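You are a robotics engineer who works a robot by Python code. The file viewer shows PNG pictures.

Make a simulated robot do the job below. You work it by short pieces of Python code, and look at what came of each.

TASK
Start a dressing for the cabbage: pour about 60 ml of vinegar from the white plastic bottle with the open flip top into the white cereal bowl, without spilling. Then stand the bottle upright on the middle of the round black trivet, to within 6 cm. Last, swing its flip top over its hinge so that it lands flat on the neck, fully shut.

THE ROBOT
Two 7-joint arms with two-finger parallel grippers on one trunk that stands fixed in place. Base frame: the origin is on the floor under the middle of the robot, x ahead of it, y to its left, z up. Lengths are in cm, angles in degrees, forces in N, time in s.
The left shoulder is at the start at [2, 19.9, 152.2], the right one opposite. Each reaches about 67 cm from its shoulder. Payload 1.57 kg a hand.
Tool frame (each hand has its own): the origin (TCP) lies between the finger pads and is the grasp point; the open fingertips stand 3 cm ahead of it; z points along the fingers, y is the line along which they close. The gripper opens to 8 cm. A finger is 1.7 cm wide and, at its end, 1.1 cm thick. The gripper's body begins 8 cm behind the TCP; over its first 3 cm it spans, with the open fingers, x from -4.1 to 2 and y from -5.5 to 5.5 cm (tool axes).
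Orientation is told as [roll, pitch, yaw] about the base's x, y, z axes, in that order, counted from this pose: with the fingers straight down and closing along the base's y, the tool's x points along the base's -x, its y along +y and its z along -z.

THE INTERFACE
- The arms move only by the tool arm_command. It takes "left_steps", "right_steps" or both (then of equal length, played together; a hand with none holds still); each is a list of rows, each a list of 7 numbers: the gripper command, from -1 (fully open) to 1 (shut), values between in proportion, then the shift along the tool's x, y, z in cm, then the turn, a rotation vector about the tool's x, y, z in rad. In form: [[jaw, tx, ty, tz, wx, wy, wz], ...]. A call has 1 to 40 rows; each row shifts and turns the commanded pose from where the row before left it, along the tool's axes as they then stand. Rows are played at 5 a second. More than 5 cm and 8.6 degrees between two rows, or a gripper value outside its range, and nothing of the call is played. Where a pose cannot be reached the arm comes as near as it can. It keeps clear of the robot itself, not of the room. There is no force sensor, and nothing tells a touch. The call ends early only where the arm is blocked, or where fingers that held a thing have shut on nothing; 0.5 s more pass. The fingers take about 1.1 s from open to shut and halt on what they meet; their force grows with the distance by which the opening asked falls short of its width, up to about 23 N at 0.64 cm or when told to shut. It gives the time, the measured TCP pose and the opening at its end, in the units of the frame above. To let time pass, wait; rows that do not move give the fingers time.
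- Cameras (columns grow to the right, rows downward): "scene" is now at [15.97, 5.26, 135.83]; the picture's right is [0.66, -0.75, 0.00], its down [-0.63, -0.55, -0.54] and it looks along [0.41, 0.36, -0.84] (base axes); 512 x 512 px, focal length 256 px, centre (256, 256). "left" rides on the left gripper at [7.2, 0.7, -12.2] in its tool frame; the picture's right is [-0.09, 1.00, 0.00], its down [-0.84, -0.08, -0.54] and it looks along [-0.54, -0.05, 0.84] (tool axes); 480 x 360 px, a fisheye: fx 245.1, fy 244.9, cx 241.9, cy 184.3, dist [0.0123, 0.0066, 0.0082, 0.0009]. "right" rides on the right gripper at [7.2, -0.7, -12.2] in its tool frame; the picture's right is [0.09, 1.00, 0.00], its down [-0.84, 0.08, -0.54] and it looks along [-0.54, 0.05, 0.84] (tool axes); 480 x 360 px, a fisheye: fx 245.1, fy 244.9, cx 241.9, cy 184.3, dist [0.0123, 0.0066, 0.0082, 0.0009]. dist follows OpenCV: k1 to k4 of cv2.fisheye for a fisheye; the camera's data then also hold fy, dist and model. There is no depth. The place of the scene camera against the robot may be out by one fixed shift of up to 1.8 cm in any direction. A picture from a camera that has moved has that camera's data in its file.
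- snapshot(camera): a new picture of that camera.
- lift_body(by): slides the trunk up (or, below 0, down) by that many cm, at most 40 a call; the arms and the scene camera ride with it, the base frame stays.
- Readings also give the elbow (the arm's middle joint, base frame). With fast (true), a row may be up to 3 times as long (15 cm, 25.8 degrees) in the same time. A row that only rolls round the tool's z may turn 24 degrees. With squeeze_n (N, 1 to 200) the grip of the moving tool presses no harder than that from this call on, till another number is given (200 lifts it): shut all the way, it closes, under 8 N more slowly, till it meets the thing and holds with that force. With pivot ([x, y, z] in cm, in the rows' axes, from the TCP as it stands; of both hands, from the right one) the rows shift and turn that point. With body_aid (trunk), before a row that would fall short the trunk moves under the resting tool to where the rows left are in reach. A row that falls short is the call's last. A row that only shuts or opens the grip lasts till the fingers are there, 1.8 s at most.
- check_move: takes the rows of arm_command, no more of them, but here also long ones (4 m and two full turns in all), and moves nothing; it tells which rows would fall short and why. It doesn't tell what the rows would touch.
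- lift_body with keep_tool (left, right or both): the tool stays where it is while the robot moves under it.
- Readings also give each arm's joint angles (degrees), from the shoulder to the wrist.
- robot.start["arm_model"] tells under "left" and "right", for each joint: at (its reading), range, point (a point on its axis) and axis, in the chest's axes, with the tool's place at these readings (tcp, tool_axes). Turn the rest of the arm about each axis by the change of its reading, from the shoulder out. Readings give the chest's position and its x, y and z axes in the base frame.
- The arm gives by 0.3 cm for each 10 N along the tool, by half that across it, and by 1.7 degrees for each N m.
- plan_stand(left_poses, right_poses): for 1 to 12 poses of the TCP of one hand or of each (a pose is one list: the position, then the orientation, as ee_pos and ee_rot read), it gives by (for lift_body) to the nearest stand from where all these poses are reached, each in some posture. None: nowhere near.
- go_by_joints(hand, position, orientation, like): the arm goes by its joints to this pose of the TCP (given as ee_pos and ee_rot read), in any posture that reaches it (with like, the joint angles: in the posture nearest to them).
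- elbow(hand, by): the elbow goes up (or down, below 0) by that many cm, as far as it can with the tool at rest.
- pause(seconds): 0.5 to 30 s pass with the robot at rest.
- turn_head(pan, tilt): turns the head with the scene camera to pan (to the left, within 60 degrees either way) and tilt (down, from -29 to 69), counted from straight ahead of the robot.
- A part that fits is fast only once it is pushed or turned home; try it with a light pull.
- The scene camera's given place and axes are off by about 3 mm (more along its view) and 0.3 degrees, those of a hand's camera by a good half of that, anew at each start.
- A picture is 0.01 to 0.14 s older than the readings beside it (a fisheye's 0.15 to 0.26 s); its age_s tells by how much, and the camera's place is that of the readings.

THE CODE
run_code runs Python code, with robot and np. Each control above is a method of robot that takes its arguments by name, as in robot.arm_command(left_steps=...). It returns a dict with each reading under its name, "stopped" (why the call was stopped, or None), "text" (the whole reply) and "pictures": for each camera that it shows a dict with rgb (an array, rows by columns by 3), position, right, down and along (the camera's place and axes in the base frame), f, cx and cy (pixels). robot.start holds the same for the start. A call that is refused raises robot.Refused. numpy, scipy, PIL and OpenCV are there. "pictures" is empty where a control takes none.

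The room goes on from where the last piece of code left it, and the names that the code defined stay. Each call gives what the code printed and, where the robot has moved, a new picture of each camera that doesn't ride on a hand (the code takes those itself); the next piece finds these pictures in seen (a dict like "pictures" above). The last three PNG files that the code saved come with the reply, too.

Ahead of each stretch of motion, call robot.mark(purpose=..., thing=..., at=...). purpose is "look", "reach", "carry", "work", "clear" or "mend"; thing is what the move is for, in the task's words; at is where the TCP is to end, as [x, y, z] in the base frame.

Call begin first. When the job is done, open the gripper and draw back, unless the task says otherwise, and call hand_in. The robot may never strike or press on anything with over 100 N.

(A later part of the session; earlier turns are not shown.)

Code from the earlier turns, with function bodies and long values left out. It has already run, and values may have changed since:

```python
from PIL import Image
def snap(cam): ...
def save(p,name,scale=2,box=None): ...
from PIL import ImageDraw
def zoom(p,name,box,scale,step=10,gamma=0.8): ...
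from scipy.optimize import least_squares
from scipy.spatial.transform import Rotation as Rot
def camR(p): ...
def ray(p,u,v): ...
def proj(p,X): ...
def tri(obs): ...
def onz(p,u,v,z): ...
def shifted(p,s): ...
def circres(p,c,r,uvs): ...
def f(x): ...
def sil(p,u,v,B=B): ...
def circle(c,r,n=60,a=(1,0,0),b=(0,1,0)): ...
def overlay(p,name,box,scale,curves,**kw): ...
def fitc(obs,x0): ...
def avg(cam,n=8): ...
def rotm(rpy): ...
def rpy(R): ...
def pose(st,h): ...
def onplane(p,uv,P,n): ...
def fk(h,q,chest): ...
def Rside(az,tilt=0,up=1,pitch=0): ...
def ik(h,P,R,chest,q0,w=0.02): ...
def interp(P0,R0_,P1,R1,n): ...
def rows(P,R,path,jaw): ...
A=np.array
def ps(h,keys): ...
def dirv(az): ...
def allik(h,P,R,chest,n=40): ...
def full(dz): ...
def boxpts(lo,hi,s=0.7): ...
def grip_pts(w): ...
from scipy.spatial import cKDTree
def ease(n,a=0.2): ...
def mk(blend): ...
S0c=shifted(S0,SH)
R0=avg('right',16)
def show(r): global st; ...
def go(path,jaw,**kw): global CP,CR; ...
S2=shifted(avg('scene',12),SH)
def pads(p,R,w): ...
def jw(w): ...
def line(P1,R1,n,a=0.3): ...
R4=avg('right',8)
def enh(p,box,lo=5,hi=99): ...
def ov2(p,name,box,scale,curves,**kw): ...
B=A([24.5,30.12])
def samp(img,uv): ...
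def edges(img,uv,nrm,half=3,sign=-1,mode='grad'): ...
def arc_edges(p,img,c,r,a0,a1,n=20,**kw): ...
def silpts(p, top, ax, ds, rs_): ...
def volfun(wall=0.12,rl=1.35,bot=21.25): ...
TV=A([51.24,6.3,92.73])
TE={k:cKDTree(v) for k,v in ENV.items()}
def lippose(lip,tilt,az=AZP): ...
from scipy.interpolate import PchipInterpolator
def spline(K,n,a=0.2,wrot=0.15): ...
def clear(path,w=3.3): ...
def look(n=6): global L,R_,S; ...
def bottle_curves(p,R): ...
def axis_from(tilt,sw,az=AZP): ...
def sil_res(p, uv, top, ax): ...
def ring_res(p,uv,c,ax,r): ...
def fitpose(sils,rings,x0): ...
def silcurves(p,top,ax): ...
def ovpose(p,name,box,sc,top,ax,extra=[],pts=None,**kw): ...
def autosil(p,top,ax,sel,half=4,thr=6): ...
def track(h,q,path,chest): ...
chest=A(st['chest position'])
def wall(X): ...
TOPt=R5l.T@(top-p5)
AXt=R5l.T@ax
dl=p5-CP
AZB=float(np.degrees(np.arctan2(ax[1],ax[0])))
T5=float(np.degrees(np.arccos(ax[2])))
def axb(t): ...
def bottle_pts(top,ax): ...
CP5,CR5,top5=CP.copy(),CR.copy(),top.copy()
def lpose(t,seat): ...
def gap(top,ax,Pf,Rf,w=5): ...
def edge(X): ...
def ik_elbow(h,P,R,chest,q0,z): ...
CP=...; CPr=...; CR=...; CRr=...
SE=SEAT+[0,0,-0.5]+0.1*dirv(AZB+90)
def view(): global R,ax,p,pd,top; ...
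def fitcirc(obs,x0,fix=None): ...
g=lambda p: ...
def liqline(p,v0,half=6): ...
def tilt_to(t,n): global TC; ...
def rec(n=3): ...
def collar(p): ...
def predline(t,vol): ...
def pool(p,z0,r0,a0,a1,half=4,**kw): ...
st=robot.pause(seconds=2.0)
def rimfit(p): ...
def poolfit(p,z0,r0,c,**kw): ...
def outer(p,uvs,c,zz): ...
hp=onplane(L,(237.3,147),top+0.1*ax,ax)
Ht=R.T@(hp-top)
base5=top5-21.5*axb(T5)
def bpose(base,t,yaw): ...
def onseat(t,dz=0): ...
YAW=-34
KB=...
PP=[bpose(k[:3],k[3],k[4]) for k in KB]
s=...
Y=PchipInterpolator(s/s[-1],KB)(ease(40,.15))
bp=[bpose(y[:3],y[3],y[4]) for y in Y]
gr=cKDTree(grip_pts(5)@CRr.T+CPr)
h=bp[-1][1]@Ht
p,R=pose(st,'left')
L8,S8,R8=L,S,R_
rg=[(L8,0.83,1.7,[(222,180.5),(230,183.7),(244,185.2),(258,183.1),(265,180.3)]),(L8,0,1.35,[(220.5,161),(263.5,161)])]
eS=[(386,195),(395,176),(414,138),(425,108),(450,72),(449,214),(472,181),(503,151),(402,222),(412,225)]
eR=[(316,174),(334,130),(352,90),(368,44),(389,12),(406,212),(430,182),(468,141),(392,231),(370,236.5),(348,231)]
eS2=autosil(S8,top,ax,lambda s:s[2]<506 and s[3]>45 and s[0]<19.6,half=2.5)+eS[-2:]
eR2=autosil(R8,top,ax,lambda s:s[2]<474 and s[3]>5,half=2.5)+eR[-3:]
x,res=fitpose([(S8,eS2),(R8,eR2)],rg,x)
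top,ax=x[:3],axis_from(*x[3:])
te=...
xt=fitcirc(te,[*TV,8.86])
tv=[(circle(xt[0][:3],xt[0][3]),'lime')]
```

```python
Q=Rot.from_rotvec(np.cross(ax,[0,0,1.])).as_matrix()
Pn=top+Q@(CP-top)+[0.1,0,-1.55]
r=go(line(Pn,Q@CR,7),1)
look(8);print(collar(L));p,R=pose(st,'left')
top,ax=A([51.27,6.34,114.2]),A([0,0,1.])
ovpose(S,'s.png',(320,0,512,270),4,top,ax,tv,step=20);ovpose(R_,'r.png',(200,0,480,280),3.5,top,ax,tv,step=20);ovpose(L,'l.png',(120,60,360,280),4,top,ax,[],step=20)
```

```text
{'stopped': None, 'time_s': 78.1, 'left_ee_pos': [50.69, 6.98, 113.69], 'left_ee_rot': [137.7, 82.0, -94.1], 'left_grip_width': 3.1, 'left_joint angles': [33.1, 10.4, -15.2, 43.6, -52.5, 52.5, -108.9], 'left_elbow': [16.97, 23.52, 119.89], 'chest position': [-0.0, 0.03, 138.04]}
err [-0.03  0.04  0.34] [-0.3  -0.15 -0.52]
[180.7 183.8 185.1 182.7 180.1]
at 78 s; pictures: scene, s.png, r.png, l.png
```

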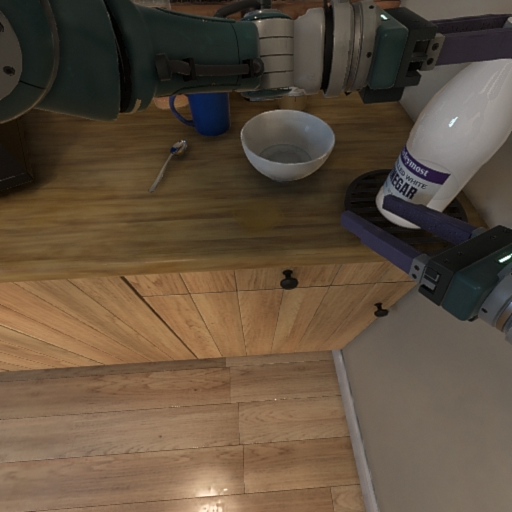

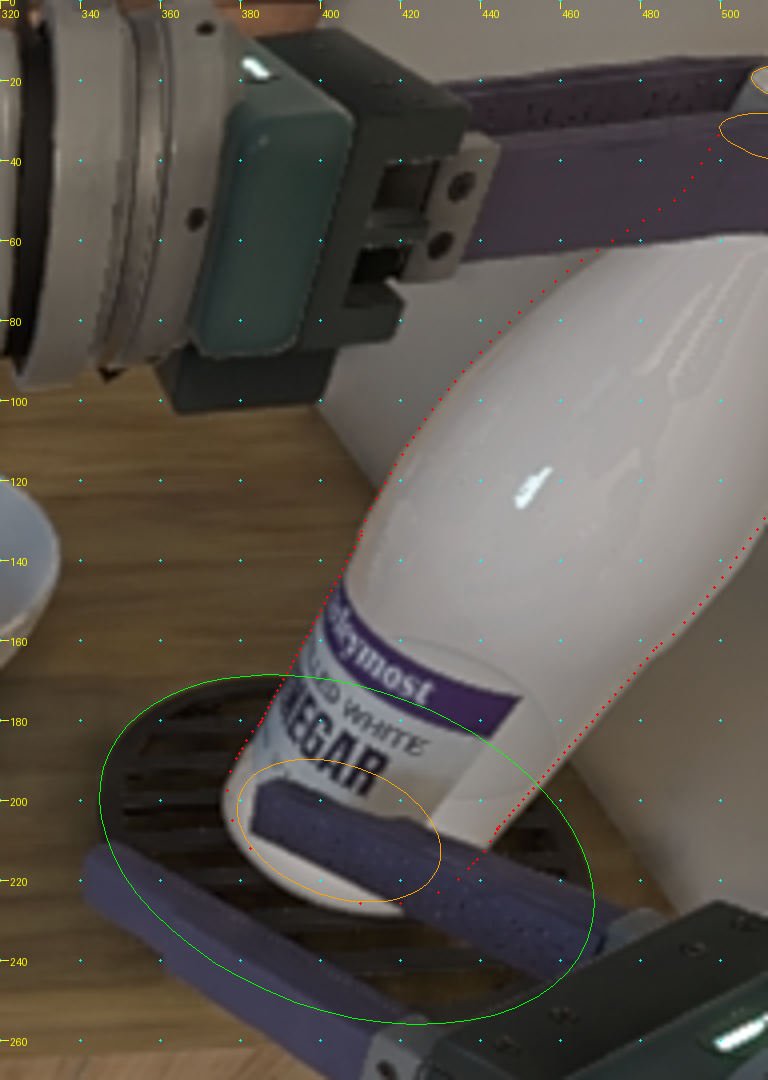

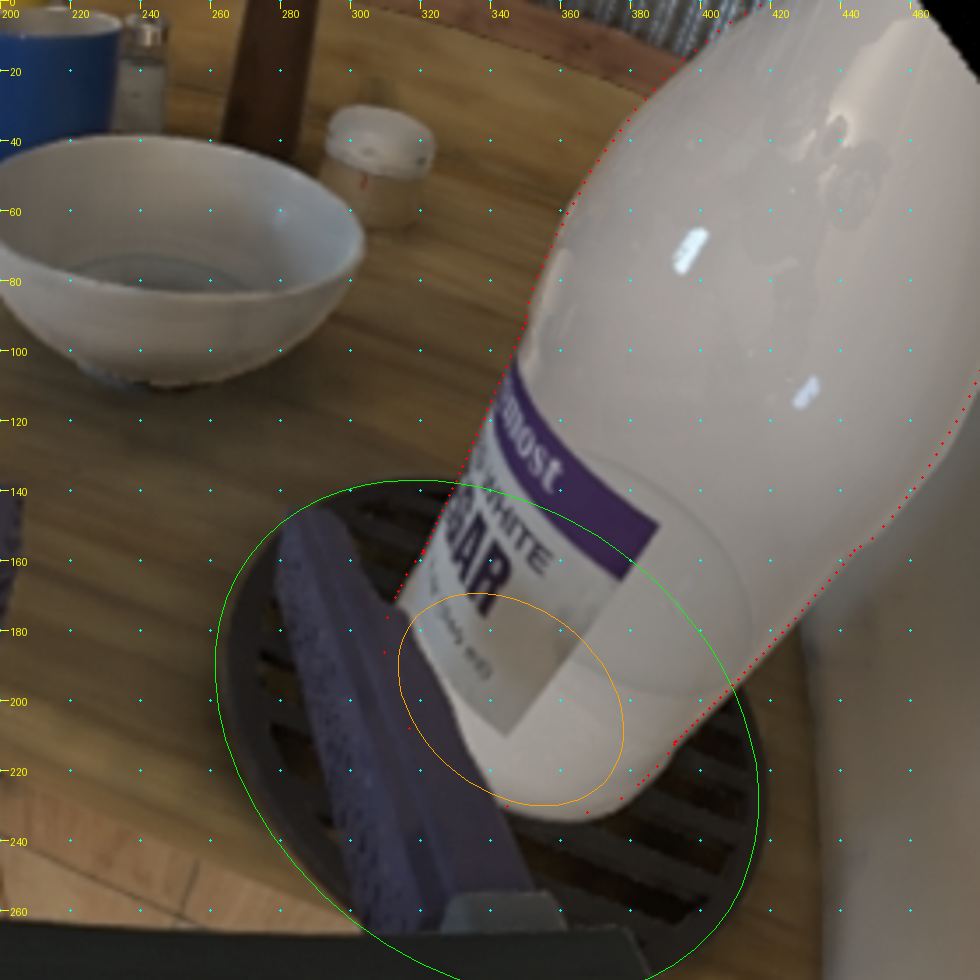

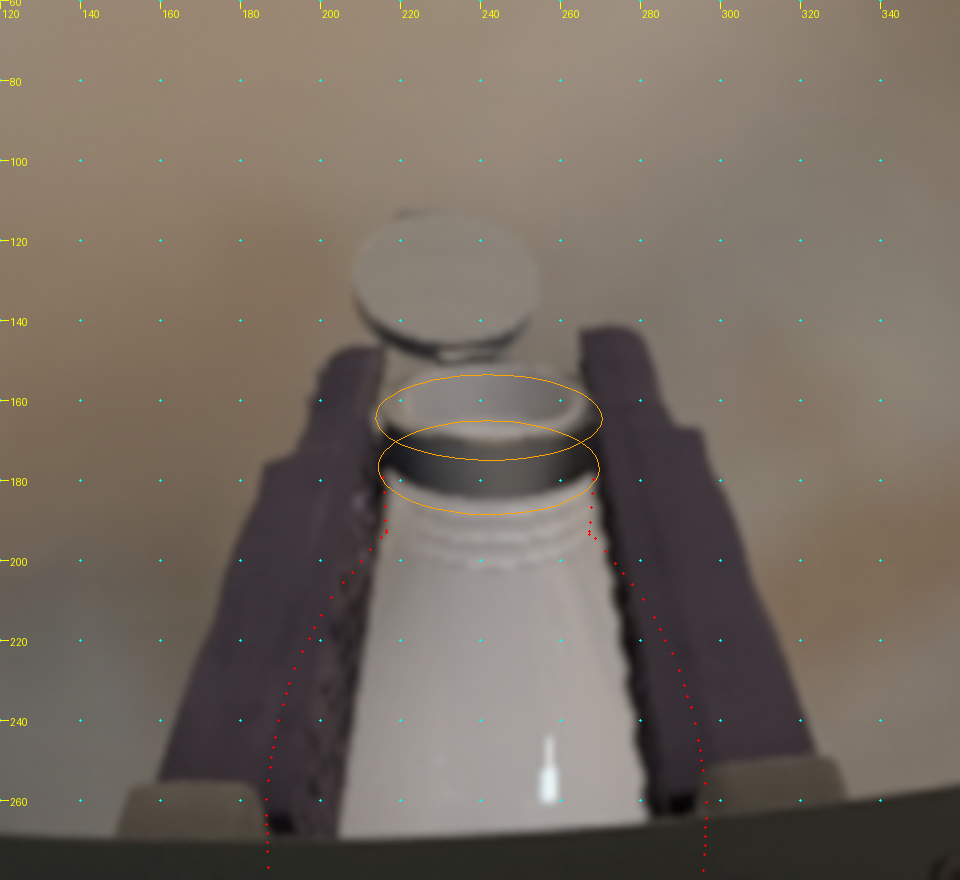

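```python
S9,R9=S,R_
robot.mark(purpose='look',thing="bottle's flip top",at=[float(v) for v in CP])
r=robot.turn_head(pan=14,tilt=32)
back=-dirv(-50.5);Pb=CP+10*back+[0,0,0.6]
robot.mark(purpose='clear',thing='vinegar bottle on the trivet',at=[float(v) for v in Pb])
P0=CP+[0,0,0.2]
path=[(CP+[0,0,.1],CR),(P0,CR),(P0,CR),(P0+[0,0,.02],CR)]+[(P0+(Pb-P0)*t,CR) for t in ease(9,.35)]
r=go(path,[jw(w) for w in (3.7,4.3,5,5.7)]+[jw(6.5)]*9)
look(10);top=A([51.27,6.34,114.45])
ovpose(S,'s.png',(240,110,400,290),5.5,top,ax,tv,step=20);ovpose(R_,'r.png',(200,0,480,280),3.5,top,ax,tv,step=20);ovpose(L,'l.png',(180,60,300,200),7,top,ax,[],step=10)
```

```text
{'stopped': None, 'time_s': 82.6, 'left_ee_pos': [44.42, 14.79, 114.15], 'left_ee_rot': [137.0, 82.3, -94.2], 'left_grip_width': 6.46, 'left_joint angles': [14.0, 25.5, -10.0, 69.5, -48.8, 53.0, -100.1], 'left_elbow': [9.89, 30.09, 117.51], 'chest position': [-0.0, 0.04, 138.03]}
err [0.06 0.13 0.2 ] [ 0.01 -0.08  0.08]
at 83 s; pictures: scene, s.png, r.png, l.png
```

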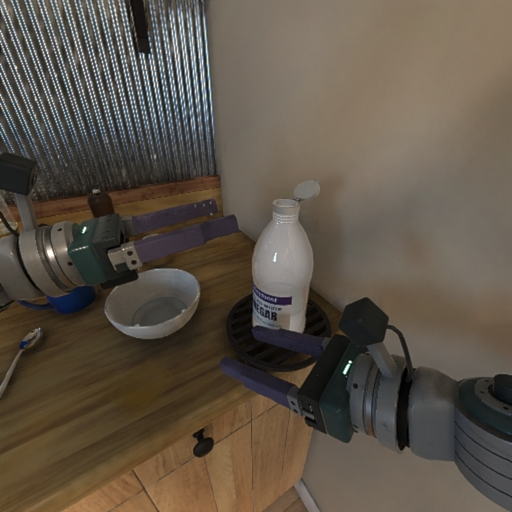

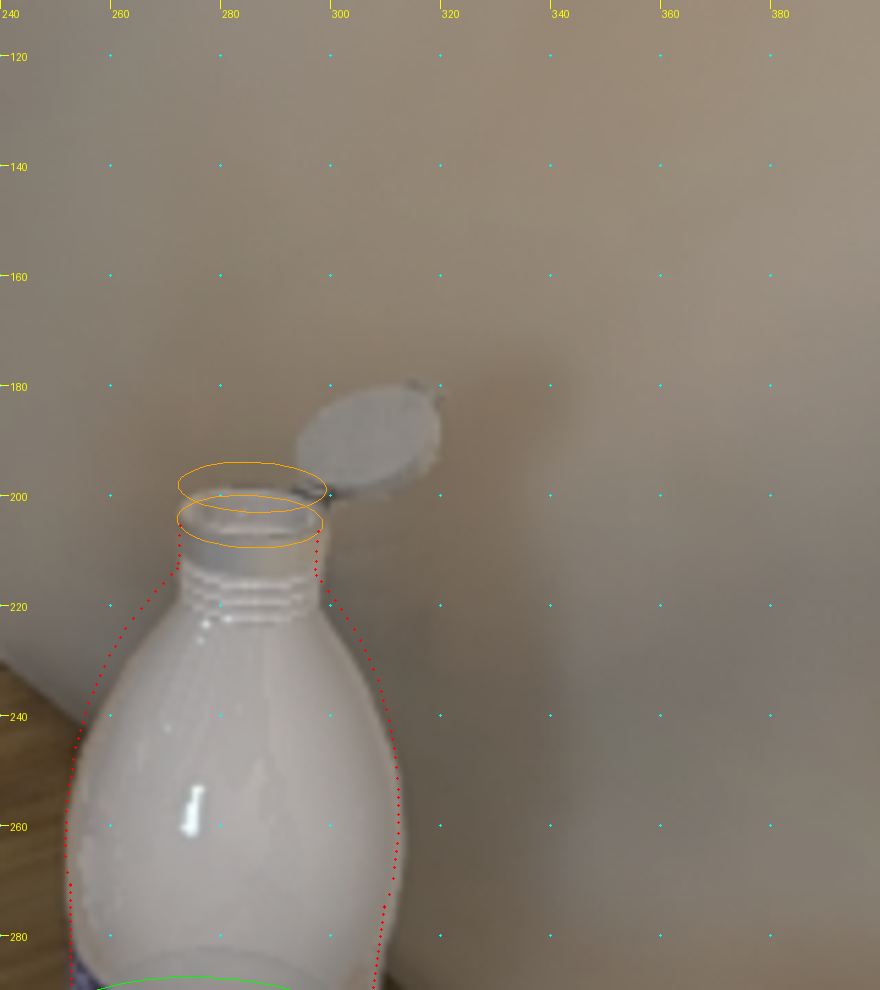

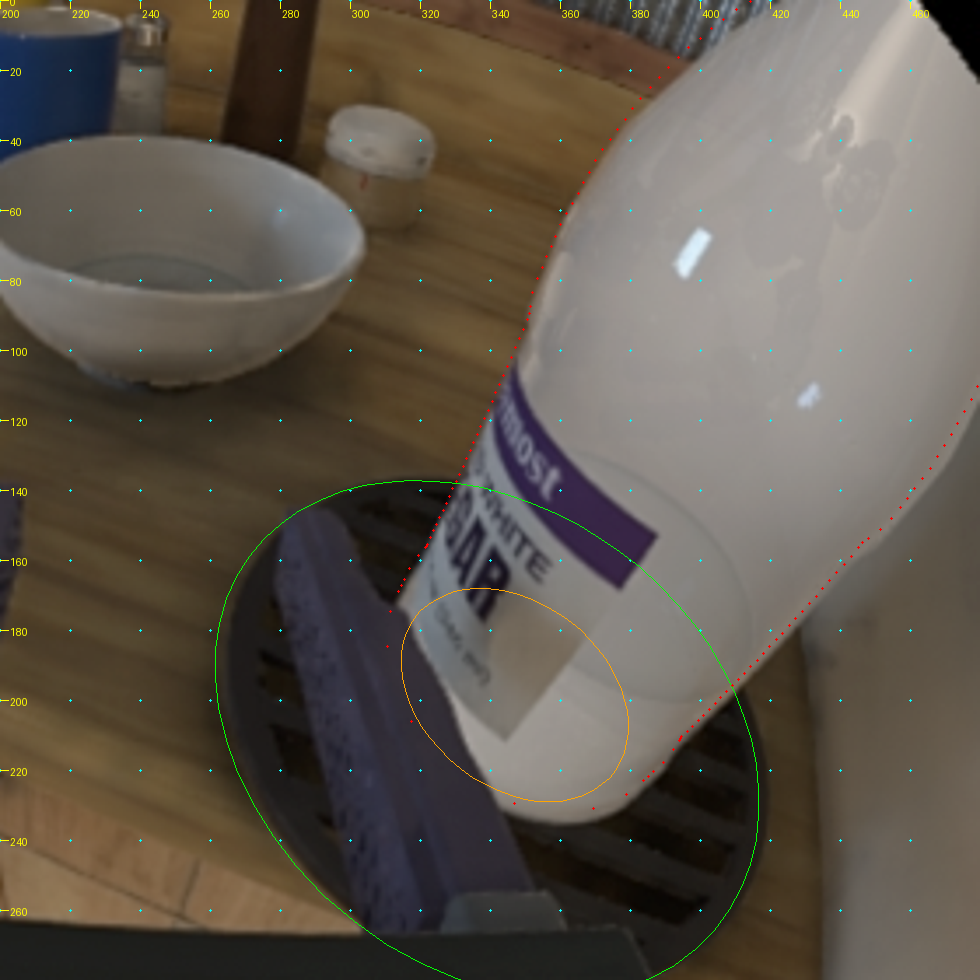

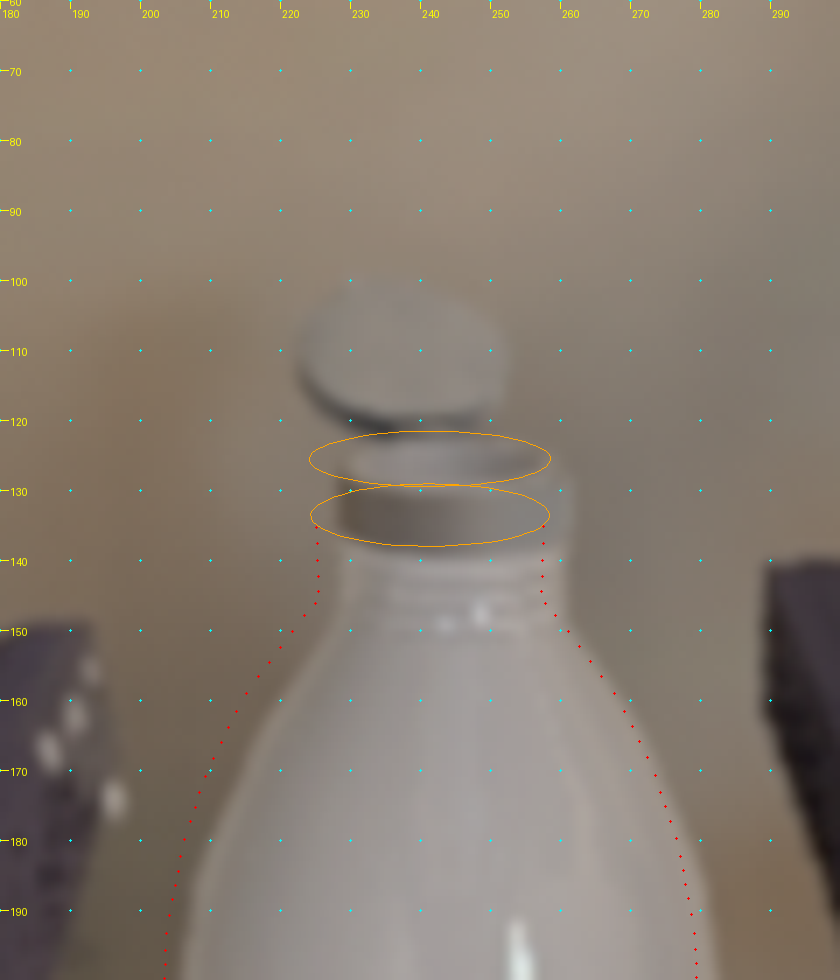

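```python
L10,S10,R10=L,S,R_
p,R=pose(st,'left');pf,rf=pose(st,'right');pd=pads(p,R,st['left_grip_width'])+pads(pf,rf,5)
print('mouth',*tri([(S,(286.2,202.7)),(L,(244.7,126.6))]));print('lid',*tri([(S,(306.7,189.3)),(L,(237.5,110))]));print('tab',*tri([(S,(317.5,180.5)),(L,(232.5,100))]))
for z in (114.1,114.2,114.3): print(onz(L,244.7,126.6,z))
overlay(S,'s.png',(180,165,340,260),7,pd,step=10)
# level in the bottle against the top edge of the label, before and after
def level(p_,Bxy,z0,arcs,lab):
    e=np.vstack([arc_edges(p_,p_['f64'][...,0],[*Bxy,z0],4.1,a0,a1,sign=1,half=4)[0] for a0,a1 in arcs])
    s=least_squares(lambda x:circres(p_,np.r_[Bxy,x[0]],x[1],e),[z0,4.1],loss='soft_l1',f_scale=.3)
    s2=least_squares(lambda x:circres(p_,np.r_[Bxy,x[0]],4.1,e),[z0],loss='soft_l1',f_scale=.3)
    el=arc_edges(p_,p_['f64'][...,1],[*Bxy,lab[0]],4.27,lab[1],lab[2],sign=-1,half=5)[0]
    s3=least_squares(lambda x:circres(p_,np.r_[Bxy,x[0]],4.27,el),[lab[0]],loss='soft_l1',f_scale=.3)
    return s.x,s2.x[0].round(2),s3.x[0].round(2),(s3.x[0]-s2.x[0]).round(2)
def centre(p_,B0,ztop):
    # lateral position of the bottle's axis as this camera sees it
    e=autosil(p_,np.r_[B0,ztop],A([0,0,1.]),lambda s:6<s[0]<19 and s[2]<p_['rgb'].shape[1]-6,half=4);v=B0-p_['position'][:2];n=A([-v[1],v[0]])/np.linalg.norm(v)
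    s=least_squares(lambda x:[8*sil_res(p_,uv,np.r_[B0+(x[0]-1)*n,ztop],A([0,0,1.])) for uv in e],[1.],diff_step=.02,loss='soft_l1',f_scale=.5);return B0+(s.x[0]-1)*n
B2=A([51.05,6.1]);Br=centre(R_,B2,114.2);Bs=centre(S,B2,113.9);Bs9=centre(S9,B2,114.0);print(Br,Bs,Bs9)
print('before S2',level(S2,B,97.9,[(-50,55)],(101.1,130,230)))
print('before R4',level(R4,B,98,[(-70,10)],(101.1,130,215)))
print('before S0',level(S0c,B,98,[(-55,85)],(101.1,130,230)))
print('after R',level(R_,Br,98.5,[(-135,10)],(102.8,120,195)))
print('after S',level(S,Bs,98.3,[(-90,20)],(102.6,120,200)))
print('after S9',level(S9,Bs9,98.3,[(-90,20)],(102.6,120,200)))
```

```text
mouth [ 50.92   6.2  114.18] [array([ 0.2, -1.3]), array([0.4, 1.5])]
lid [ 53.7    3.97 115.24] [array([ 0.1, -1.4]), array([0.4, 1.5])]
tab [ 55.47   2.75 116.05] [array([ 0.1, -1.8]), array([0.5, 1.8])]
[ 51.56   5.46 114.1 ]
[ 51.3    5.78 114.2 ]
[ 51.05   6.1  114.3 ]
[51.04  6.11] [51.04  6.21] [51.05  6.22]
before S2 (array([98.07,  3.85]), np.float64(97.85), np.float64(100.78), np.float64(2.93))
before R4 (array([98.16,  4.01]), np.float64(98.03), np.float64(101.07), np.float64(3.05))
before S0 (array([97.9 ,  4.14]), np.float64(97.96), np.float64(100.84), np.float64(2.88))
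after R (array([98.78,  4.08]), np.float64(98.77), np.float64(102.74), np.float64(3.97))
after S (array([98.05,  4.11]), np.float64(98.06), np.float64(101.91), np.float64(3.85))
after S9 (array([98.39,  4.12]), np.float64(98.41), np.float64(102.43), np.float64(4.02))
at 83 s; pictures: s.png
```

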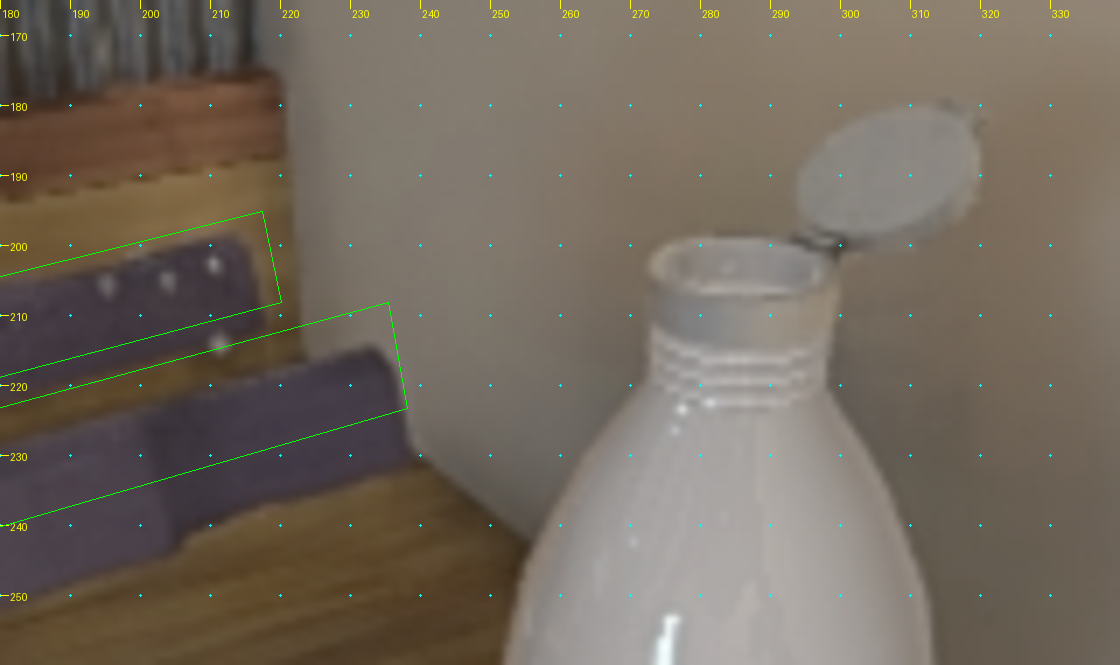

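```python
views=[('S0',S0c,B,97.96,[(-45,95)],100.84,(125,235),0),('S2',S2,B,97.85,[(-40,55)],100.78,(125,235),0),('R0',R0,B,98.17,[(-80,30)],101.2,(125,215),0),('R4',R4,B,98.03,[(-80,10)],101.07,(125,215),0),
('R9',R9,Br,98.77,[(-150,15)],102.74,(120,195),1),('R10',R10,Br,98.77,[(-150,15)],102.74,(120,195),1),('S9',S9,Bs9,98.41,[(-130,20)],102.43,(120,200),1),('S10',S10,Bs,98.06,[(-130,20)],101.91,(120,200),1)]
D=[];ims=[]
for n_,q,Bq,zl,arcs,zb,la,aft in views:
    e,v=arc_edges(q,q['f64'].mean(2),[*Bq,zl-.1],4.05,*arcs[0],n=50,sign=-1,mode='ridge',half=2.2)
    el,v2=arc_edges(q,q['f64'][...,1],[*Bq,zb],4.27,*la,n=30,sign=-1,half=2.5);el=el[v2>20]
    eb,v3=arc_edges(q,q['f64'][...,1],[*Bq,zb-1.25],4.27,*la,n=30,sign=1,half=2.5);eb=eb[v3>20]
    D.append((q,Bq,e,el,eb,aft,zb))
    cuv=proj(q,np.r_[Bq,zl])[0];h=int(np.ptp(proj(q,circle([*Bq,zl],4.4)),axis=0).max()*.65);box=(int(cuv[0])-h,int(cuv[1])-h,int(cuv[0])+h,int(cuv[1])+h);sc=400/(2*h)
    im=zoom(enh(q,box),None,box,sc,step=1000,gamma=1).resize((400,400));d=ImageDraw.Draw(im)
    for P_,col in ((e,'red'),(el,'lime'),(eb,'cyan')):
        for u,v in (P_-box[:2])*sc: d.ellipse([u-1,v-1,u+1,v+1],fill=col)
    ims.append(A(im))
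Image.fromarray(np.vstack([np.hstack(ims[:4]),np.hstack(ims[4:])])).save('s.png')
def f(x):
    r=[]
    for i,(q,Bq,e,el,eb,aft,zb) in enumerate(D):
        o=x[5+3*i:8+3*i];c=np.r_[Bq,zb]+o
        r+=circres(q,c-[0,0,x[0]+aft*x[1]],x[2],e)+circres(q,c,x[3],el)+circres(q,c-[0,0,x[4]],x[3],eb)+list(o[:2]*4)
    return r+[(x[3]-4.27)*10]
s=least_squares(f,[3,1.1,4.05,4.27,1.25]+[0]*24,loss='cauchy',f_scale=.3);print(s.x[:5],np.pi*(s.x[2]+.05)**2*s.x[1])
```

```text
[2.9  1.1  3.96 4.24 1.47] 55.576182051742215
at 83 s; pictures: s.png
```

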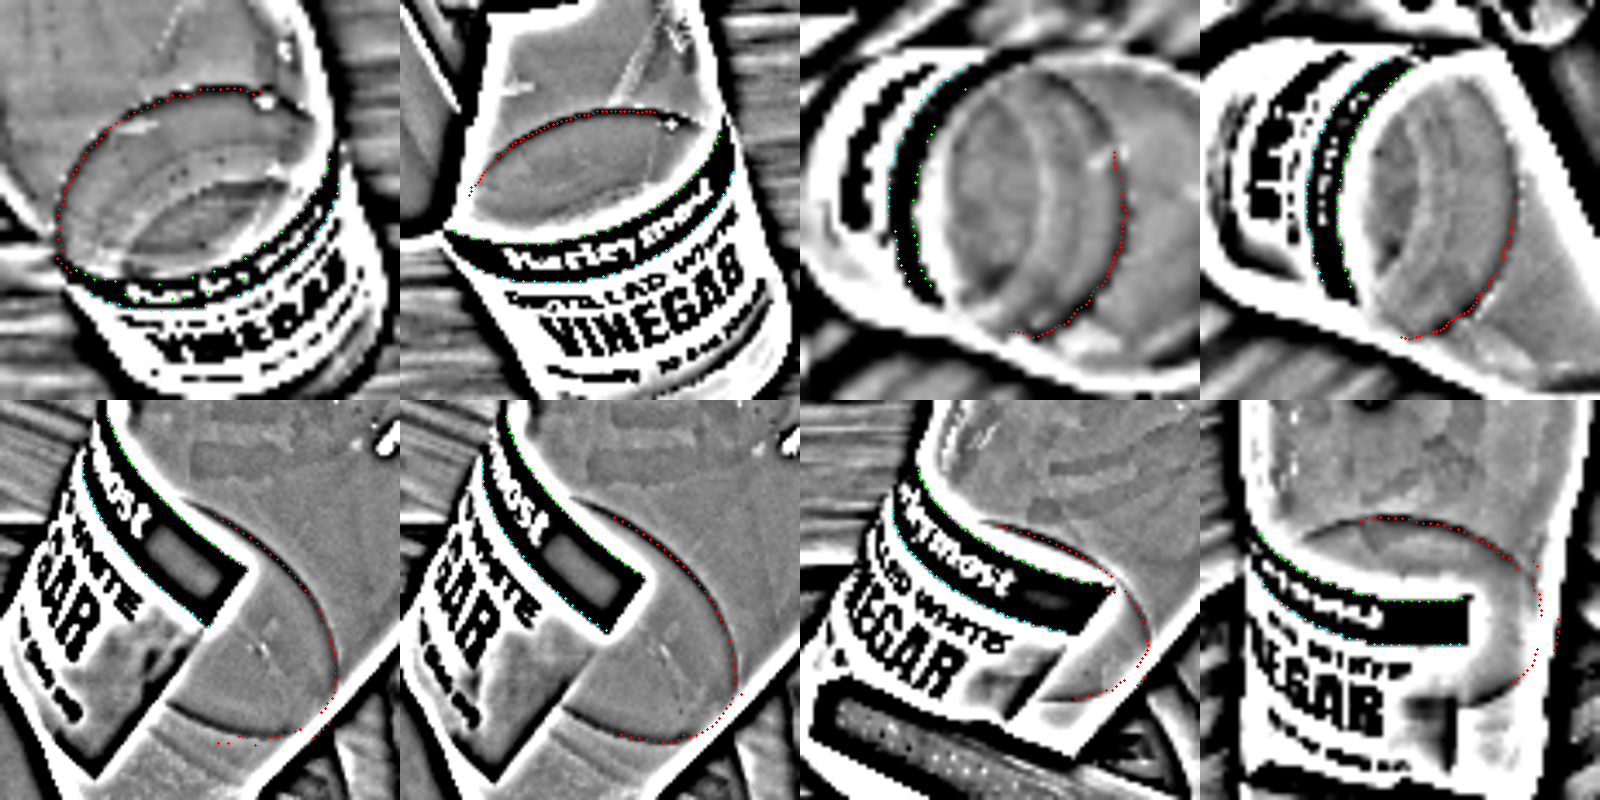

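```python
TOP=A([51.04,6.13,114.3]);e=dirv(-37.2);Z=A([0,0,1.]);Rl_=Rside(38,0,1,6)
def Ft(rad,z): return TOP+rad*e+z*Z-2.2*Rl_[:,2]
P1=Ft(5.0,-1.7)
KR=[[*CPr,AZB,0,20],[40.5,3.5,104,60,0,17],[44,-0.8,109.5,47,0,10],[*(P1-4.5*dirv(44)-[0,0,.3]),39,0,6],[*P1,38,0,6]]
n=22;rp=spline(KR,n,.25,0.1);rj=[jw(w) for w in np.interp(np.arange(n),[0,8],[4.6,0])]
lidp=circle(TOP+3.56*e+[0,0,.75],1.8,30,e*np.cos(.42)+Z*np.sin(.42),np.cross(Z,e))
tb=cKDTree(np.vstack([bottle_pts(TOP,Z),lidp]));chest=A(st['chest position'])
arc=[(5.0,-1.7),(5.1,0),(4.7,1.8),(3.5,3.0),(1.8,3.45),(0.2,3.2),(-0.7,2.4),(-0.7,1.2)]
allp=rp+[(Ft(*a),Rl_) for a in arc[1:]]
tr=track('right',A(st['right_joint angles']),allp,chest);gl=cKDTree(grip_pts(6.5)@CR.T+CP)
for i in list(range(0,n,3))+list(range(n,len(allp))):
    g=grip_pts(4*(1-rj[min(i,n-1)]))@allp[i][1].T+allp[i][0];q,er,J=tr[i]
    print(allp[i][0],'bottle',tb.query(g)[0].min().round(1),'left',gl.query(g)[0].min().round(1),'wall',wall(g).min().round(1),wall(J[[3,5]]).round(1),q.round(0),round(er,2))
print(robot.check_move(right_steps=rows(CPr,CRr,allp,1))['text'])
```

```text
[ 39.15   6.67 100.31] bottle 3.6 left 10.8 wall 8.3 [17.3 13.6] [  30.   11.  -58.   55.  -56.   27. -101.] 0.0
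[ 39.6    5.37 101.79] bottle 3.6 left 11.6 wall 8.0 [16.1 13.1] [ 29.  16. -59.  63. -57.  23. -96.] 0.0
[ 40.87   2.82 104.8 ] bottle 2.9 left 9.7 wall 7.5 [14.4 12.4] [ 28.  23. -59.  75. -57.  15. -90.] 0.0
[ 42.71   0.01 108.03] bottle 3.1 left 8.5 wall 6.8 [13.7 11.7] [ 26.  28. -56.  83. -55.   7. -88.] 0.0
[ 45.57  -1.06 110.65] bottle 2.5 left 9.1 wall 5.7 [13.6 11.3] [ 27.  27. -54.  84. -55.   2. -87.] 0.0
[ 49.78  -1.36 112.48] bottle 2.1 left 11.3 wall 3.2 [14.2  9.9] [ 31.  21. -50.  75. -56.   2. -88.] 0.0
[ 52.49   0.55 112.8 ] bottle 1.5 left 9.5 wall 2.8 [15.4  9.7] [ 35.  12. -46.  64. -57.   5. -91.] 0.0
[ 53.3    1.76 112.83] bottle 1.0 left 8.4 wall 3.1 [16.3 10.1] [ 36.   8. -43.  59. -58.   7. -94.] 0.0
[ 53.38   1.7  114.53] bottle 0.1 left 8.5 wall 3.0 [14.1 10. ] [ 41.  13. -54.  64. -52.   0. -88.] 0.0
[ 53.06   1.94 116.33] bottle 0.1 left 8.4 wall 3.4 [12.1 10.4] [ 47.  18. -65.  70. -44.  -7. -87.] 0.0
[ 52.1    2.67 117.53] bottle 0.7 left 7.7 wall 4.6 [11.  11.6] [ 50.  20. -71.  76. -37. -13. -88.] 0.0
[ 50.75   3.69 117.98] bottle 2.2 left 7.0 wall 6.3 [10.8 13.2] [ 51.  21. -74.  81. -34. -18. -90.] 0.0
[ 49.48   4.66 117.73] bottle 2.3 left 6.6 wall 7.9 [11.1 14.8] [ 50.  21. -75.  84. -34. -22. -91.] 0.0
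[ 48.76   5.21 116.93] bottle 1.5 left 5.6 wall 8.8 [11.6 15.7] [ 48.  20. -75.  84. -36. -22. -90.] 0.0
[ 48.76   5.21 115.73] bottle 0.3 left 5.5 wall 8.8 [12.4 15.7] [ 45.  19. -73.  81. -41. -20. -89.] 0.0
every row is in reach
at 83 s; pictures: scene
```

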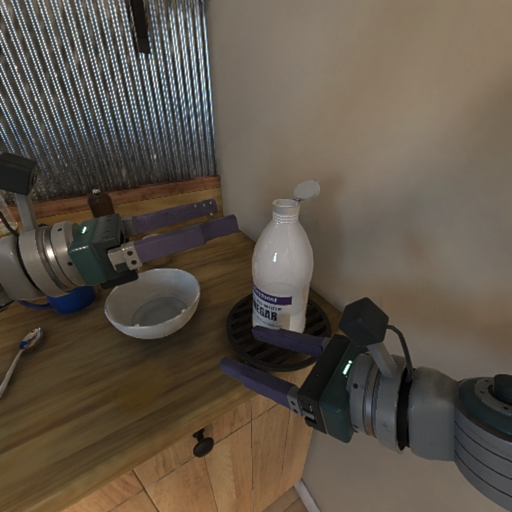

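```python
Rl_=Rside(36,0,1,6);P1=Ft(4.9,-1.7)
KR=[[*CPr,AZB,0,20],[40.5,3.5,104,60,0,17],[44,-0.6,109.5,46,0,10],[*(P1-4.5*dirv(38)-[0,0,.3]),37,0,6],[*P1,36,0,6]]
rp=spline(KR,n,.25,0.1)
print(min(tb.query(grip_pts(4*(1-j))@R.T+p)[0].min() for (p,R),j in list(zip(rp,rj))[:-6]),min(wall(grip_pts(0)@R.T+p).min() for p,R in rp))
def gor(path,jaw,**kw):
    global CPr,CRr,st
    r=robot.arm_command(right_steps=rows(CPr,CRr,path,jaw),**kw);st=r;CPr,CRr=path[-1]
    print({k:r[k] for k in ('stopped','time_s','right_ee_pos','right_grip_width','right_joint angles','right_elbow')})
    p,R=pose(r,'right');print('err',p-CPr,np.degrees(Rot.from_matrix(R@CRr.T).as_rotvec()),'elbow-wall',wall(r['right_elbow']))
robot.mark(purpose='reach',thing="bottle's flip top",at=[float(v) for v in P1])
gor(rp,rj)
def lidview():
    look(8);pf,rf=pose(st,'right');cv=[(circle(TOP,1.7),'red')]+pads(pf,rf,0)[:1]
    overlay(shifted(S,A([0,0,.45])),'s.png',(245,140,385,250),7,[],step=20);overlay(L,'l.png',(195,55,335,175),7,[],step=20);overlay(R_,'r.png',(120,70,320,240),5,cv,step=20)
lidview()
```

```text
1.710609751796711 3.4214354748083338
{'stopped': None, 'time_s': 87.4, 'right_ee_pos': [53.18, 1.82, 112.89], 'right_grip_width': 0.0, 'right_joint angles': [35.4, 7.6, -44.7, 60.5, -61.6, 2.9, -89.6], 'right_elbow': [17.3, -21.01, 119.47]}
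err [ 0.01 -0.06  0.06] [-0.08 -0.06  0.11] elbow-wall 16.668259999999997
at 87 s; pictures: scene, s.png, l.png, r.png
```

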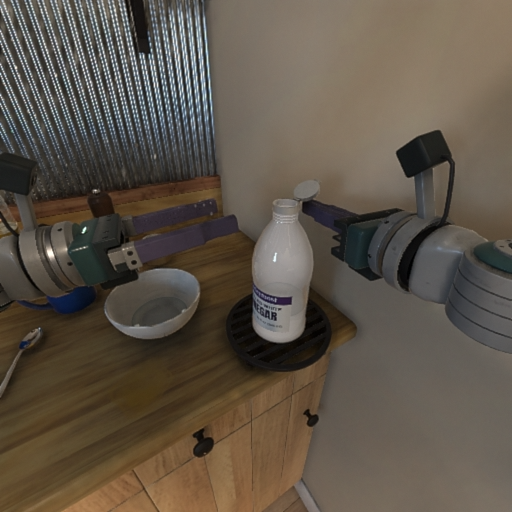

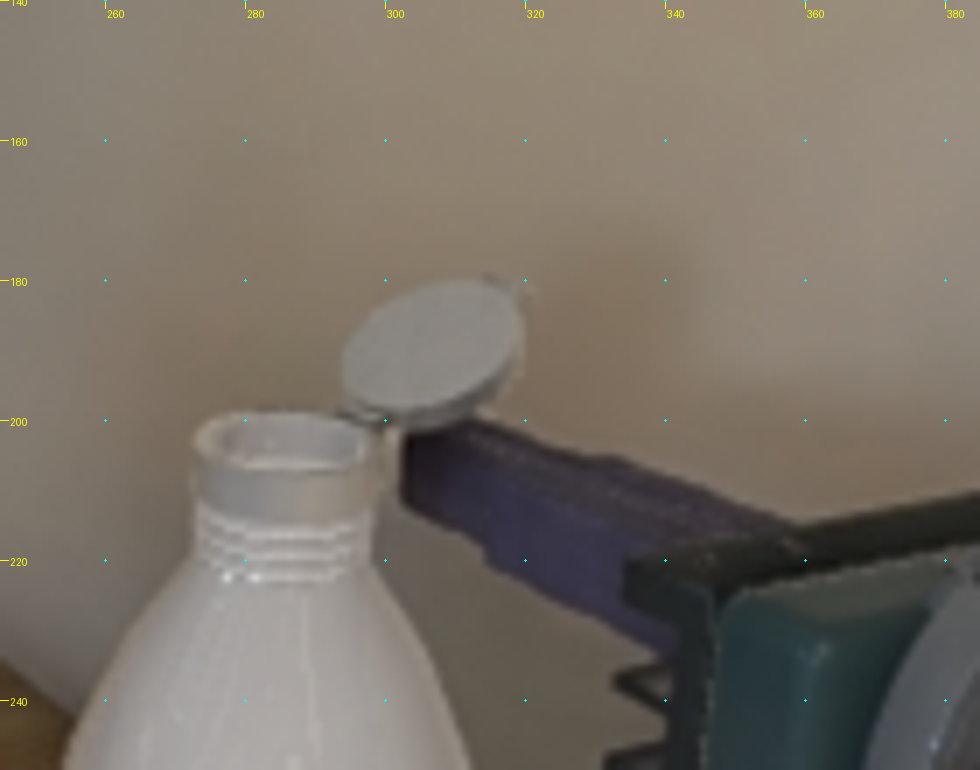

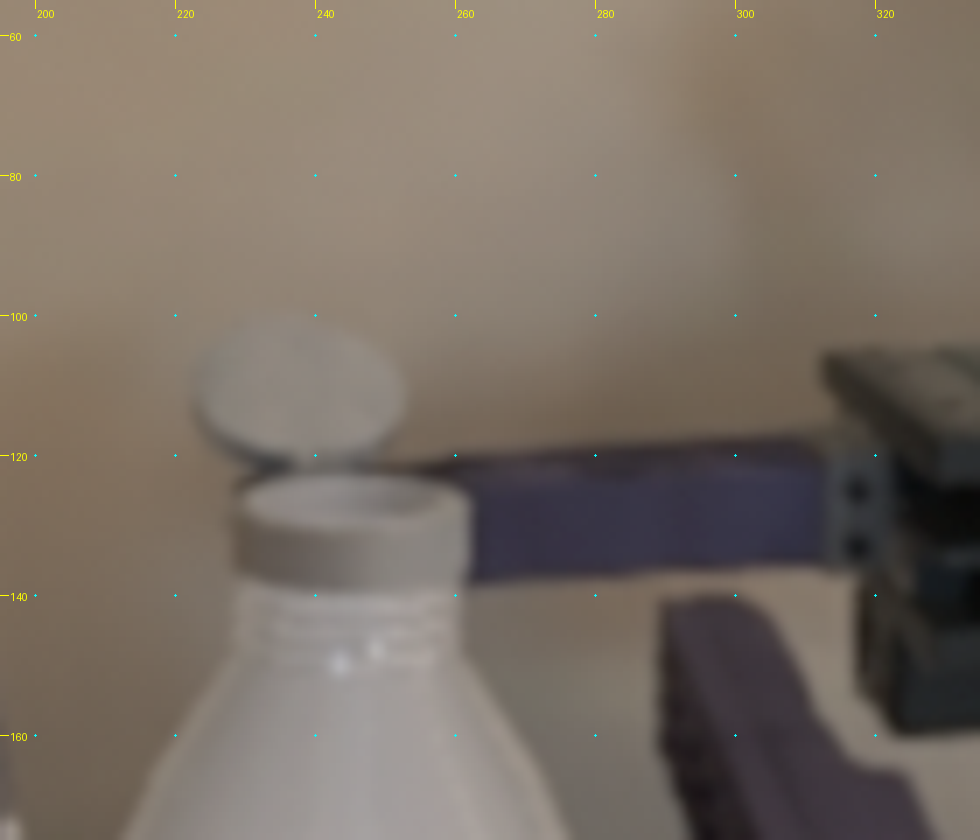

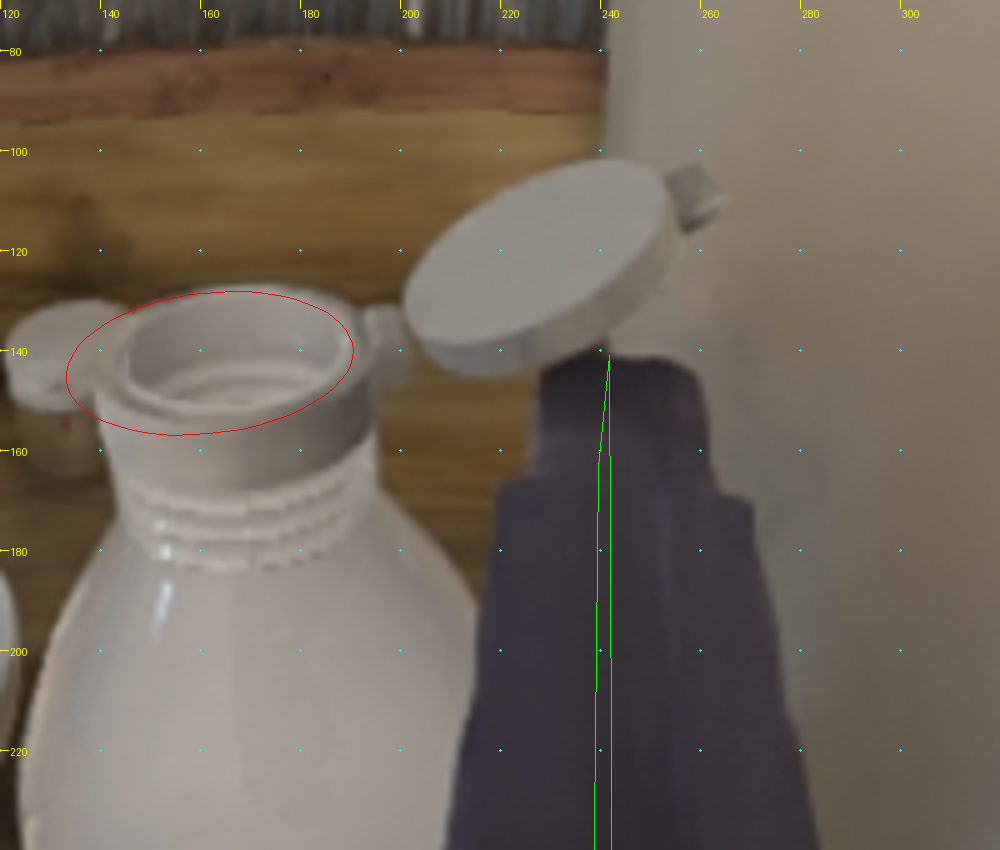

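```python
from scipy.interpolate import CubicSpline
def arcpath(arc,n,a=.2):
    arc=A(arc,float);s=np.r_[0,np.cumsum(np.linalg.norm(np.diff(arc,axis=0),axis=1))]
    return [(Ft(*y),Rl_) for y in CubicSpline(s/s[-1],arc)(ease(n,a))]
robot.mark(purpose='work',thing="swing the bottle's flip top shut",at=[float(v) for v in Ft(-0.5,1.3)])
gor(arcpath([(4.9,-1.7),(5.1,0),(4.7,1.8),(3.5,3.0),(1.8,3.45),(0.3,3.25)],18),1)
lidview()
```

```text
{'stopped': None, 'time_s': 91.3, 'right_ee_pos': [49.58, 4.59, 117.81], 'right_grip_width': 0.0, 'right_joint angles': [51.3, 20.5, -78.1, 84.3, -34.8, -25.8, -88.0], 'right_elbow': [20.52, -25.97, 123.85]}
err [ 0.07 -0.07  0.03] [-0.1  -0.07 -0.09] elbow-wall 10.872820000000003
at 91 s; pictures: scene, s.png, l.png, r.png
```

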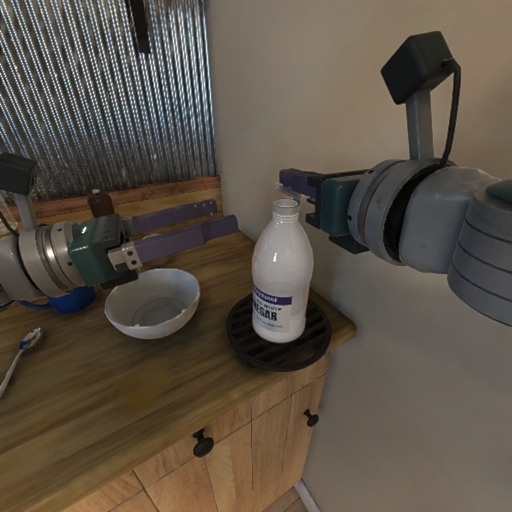

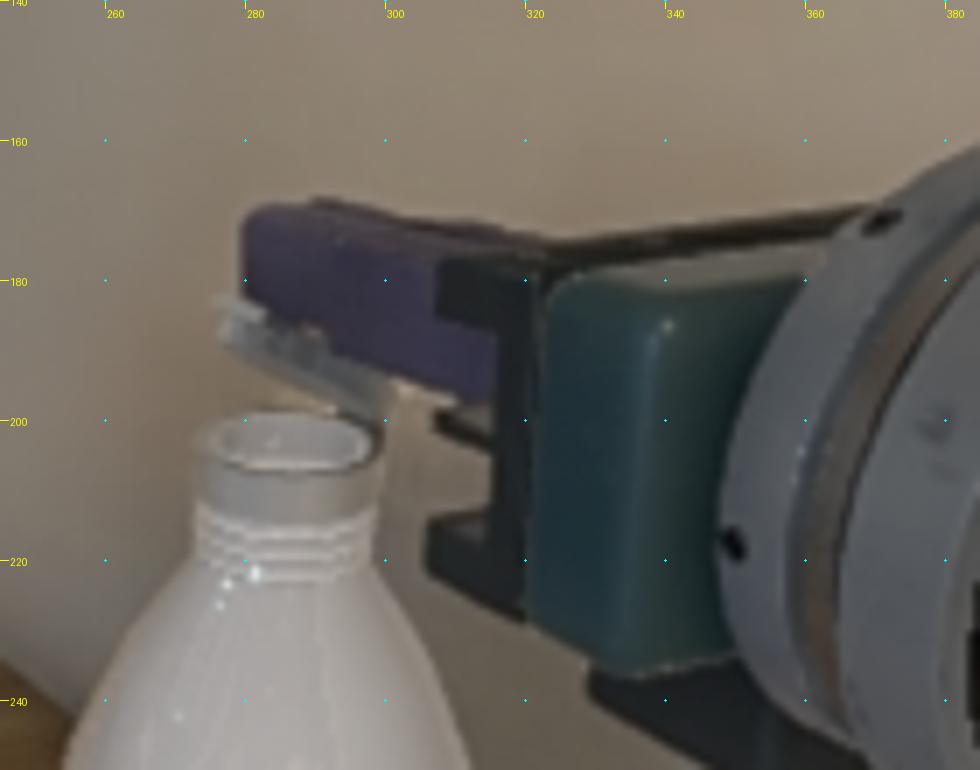

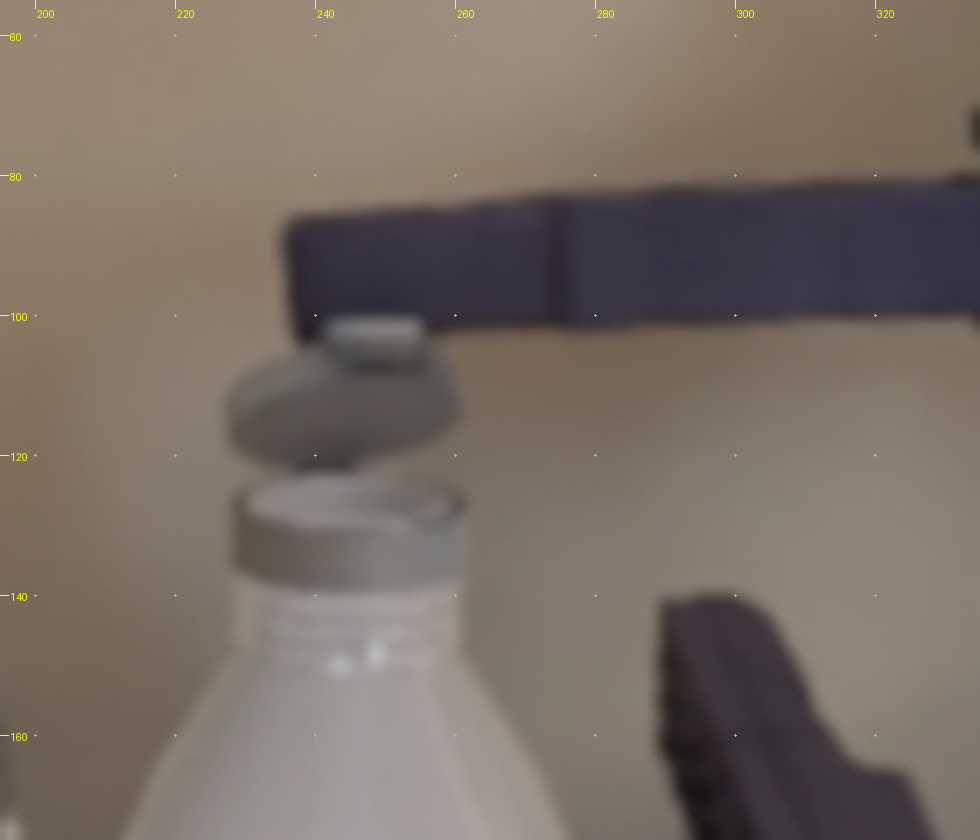

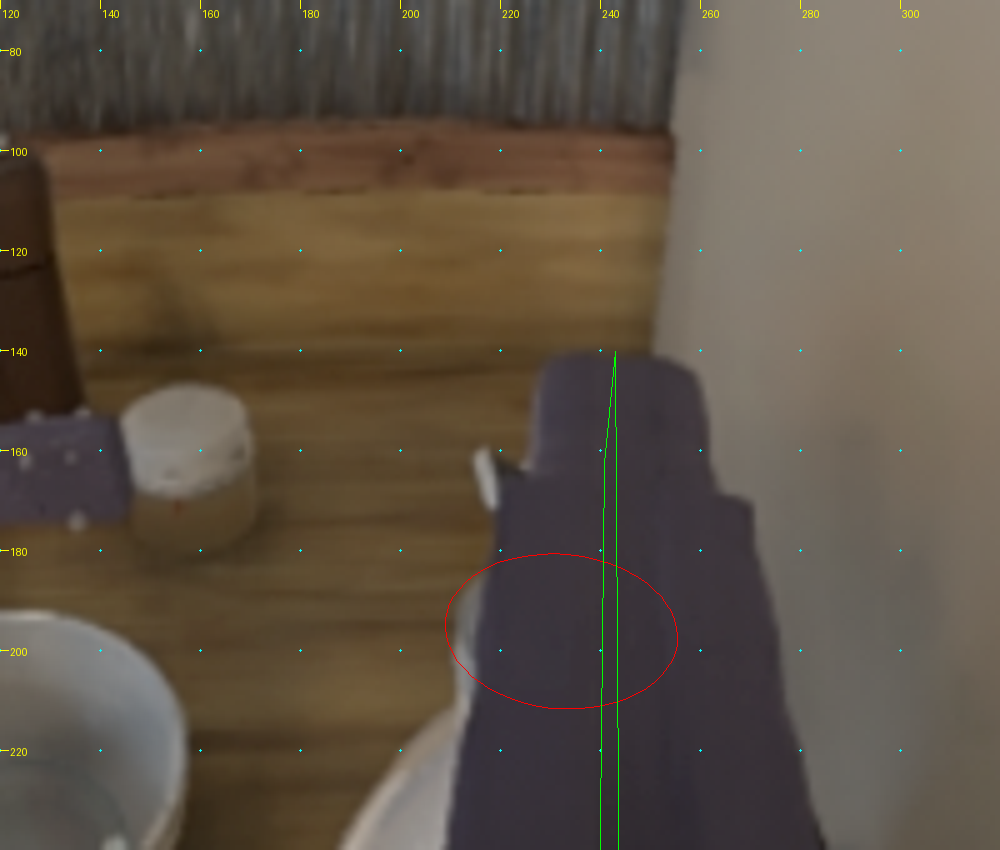

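```python
gor(arcpath([(0.3,3.25),(-0.2,2.45),(-0.45,1.6),(-0.47,1.3)],9,.3),1)
lidview();zoom(S,'s.png',(260,175,320,230),15,step=5);zoom(L,'l.png',(215,95,285,155),14,step=5)
```

```text
{'stopped': None, 'time_s': 93.3, 'right_ee_pos': [49.07, 4.97, 116.14], 'right_grip_width': 0.0, 'right_joint angles': [47.0, 18.5, -75.6, 81.4, -41.9, -24.1, -85.4], 'right_elbow': [19.65, -25.32, 122.5]}
err [ 0.17 -0.16  0.31] [ 0.06 -0.45  0.01] elbow-wall 11.94592
at 93 s; pictures: scene, r.png, s.png, l.png
```

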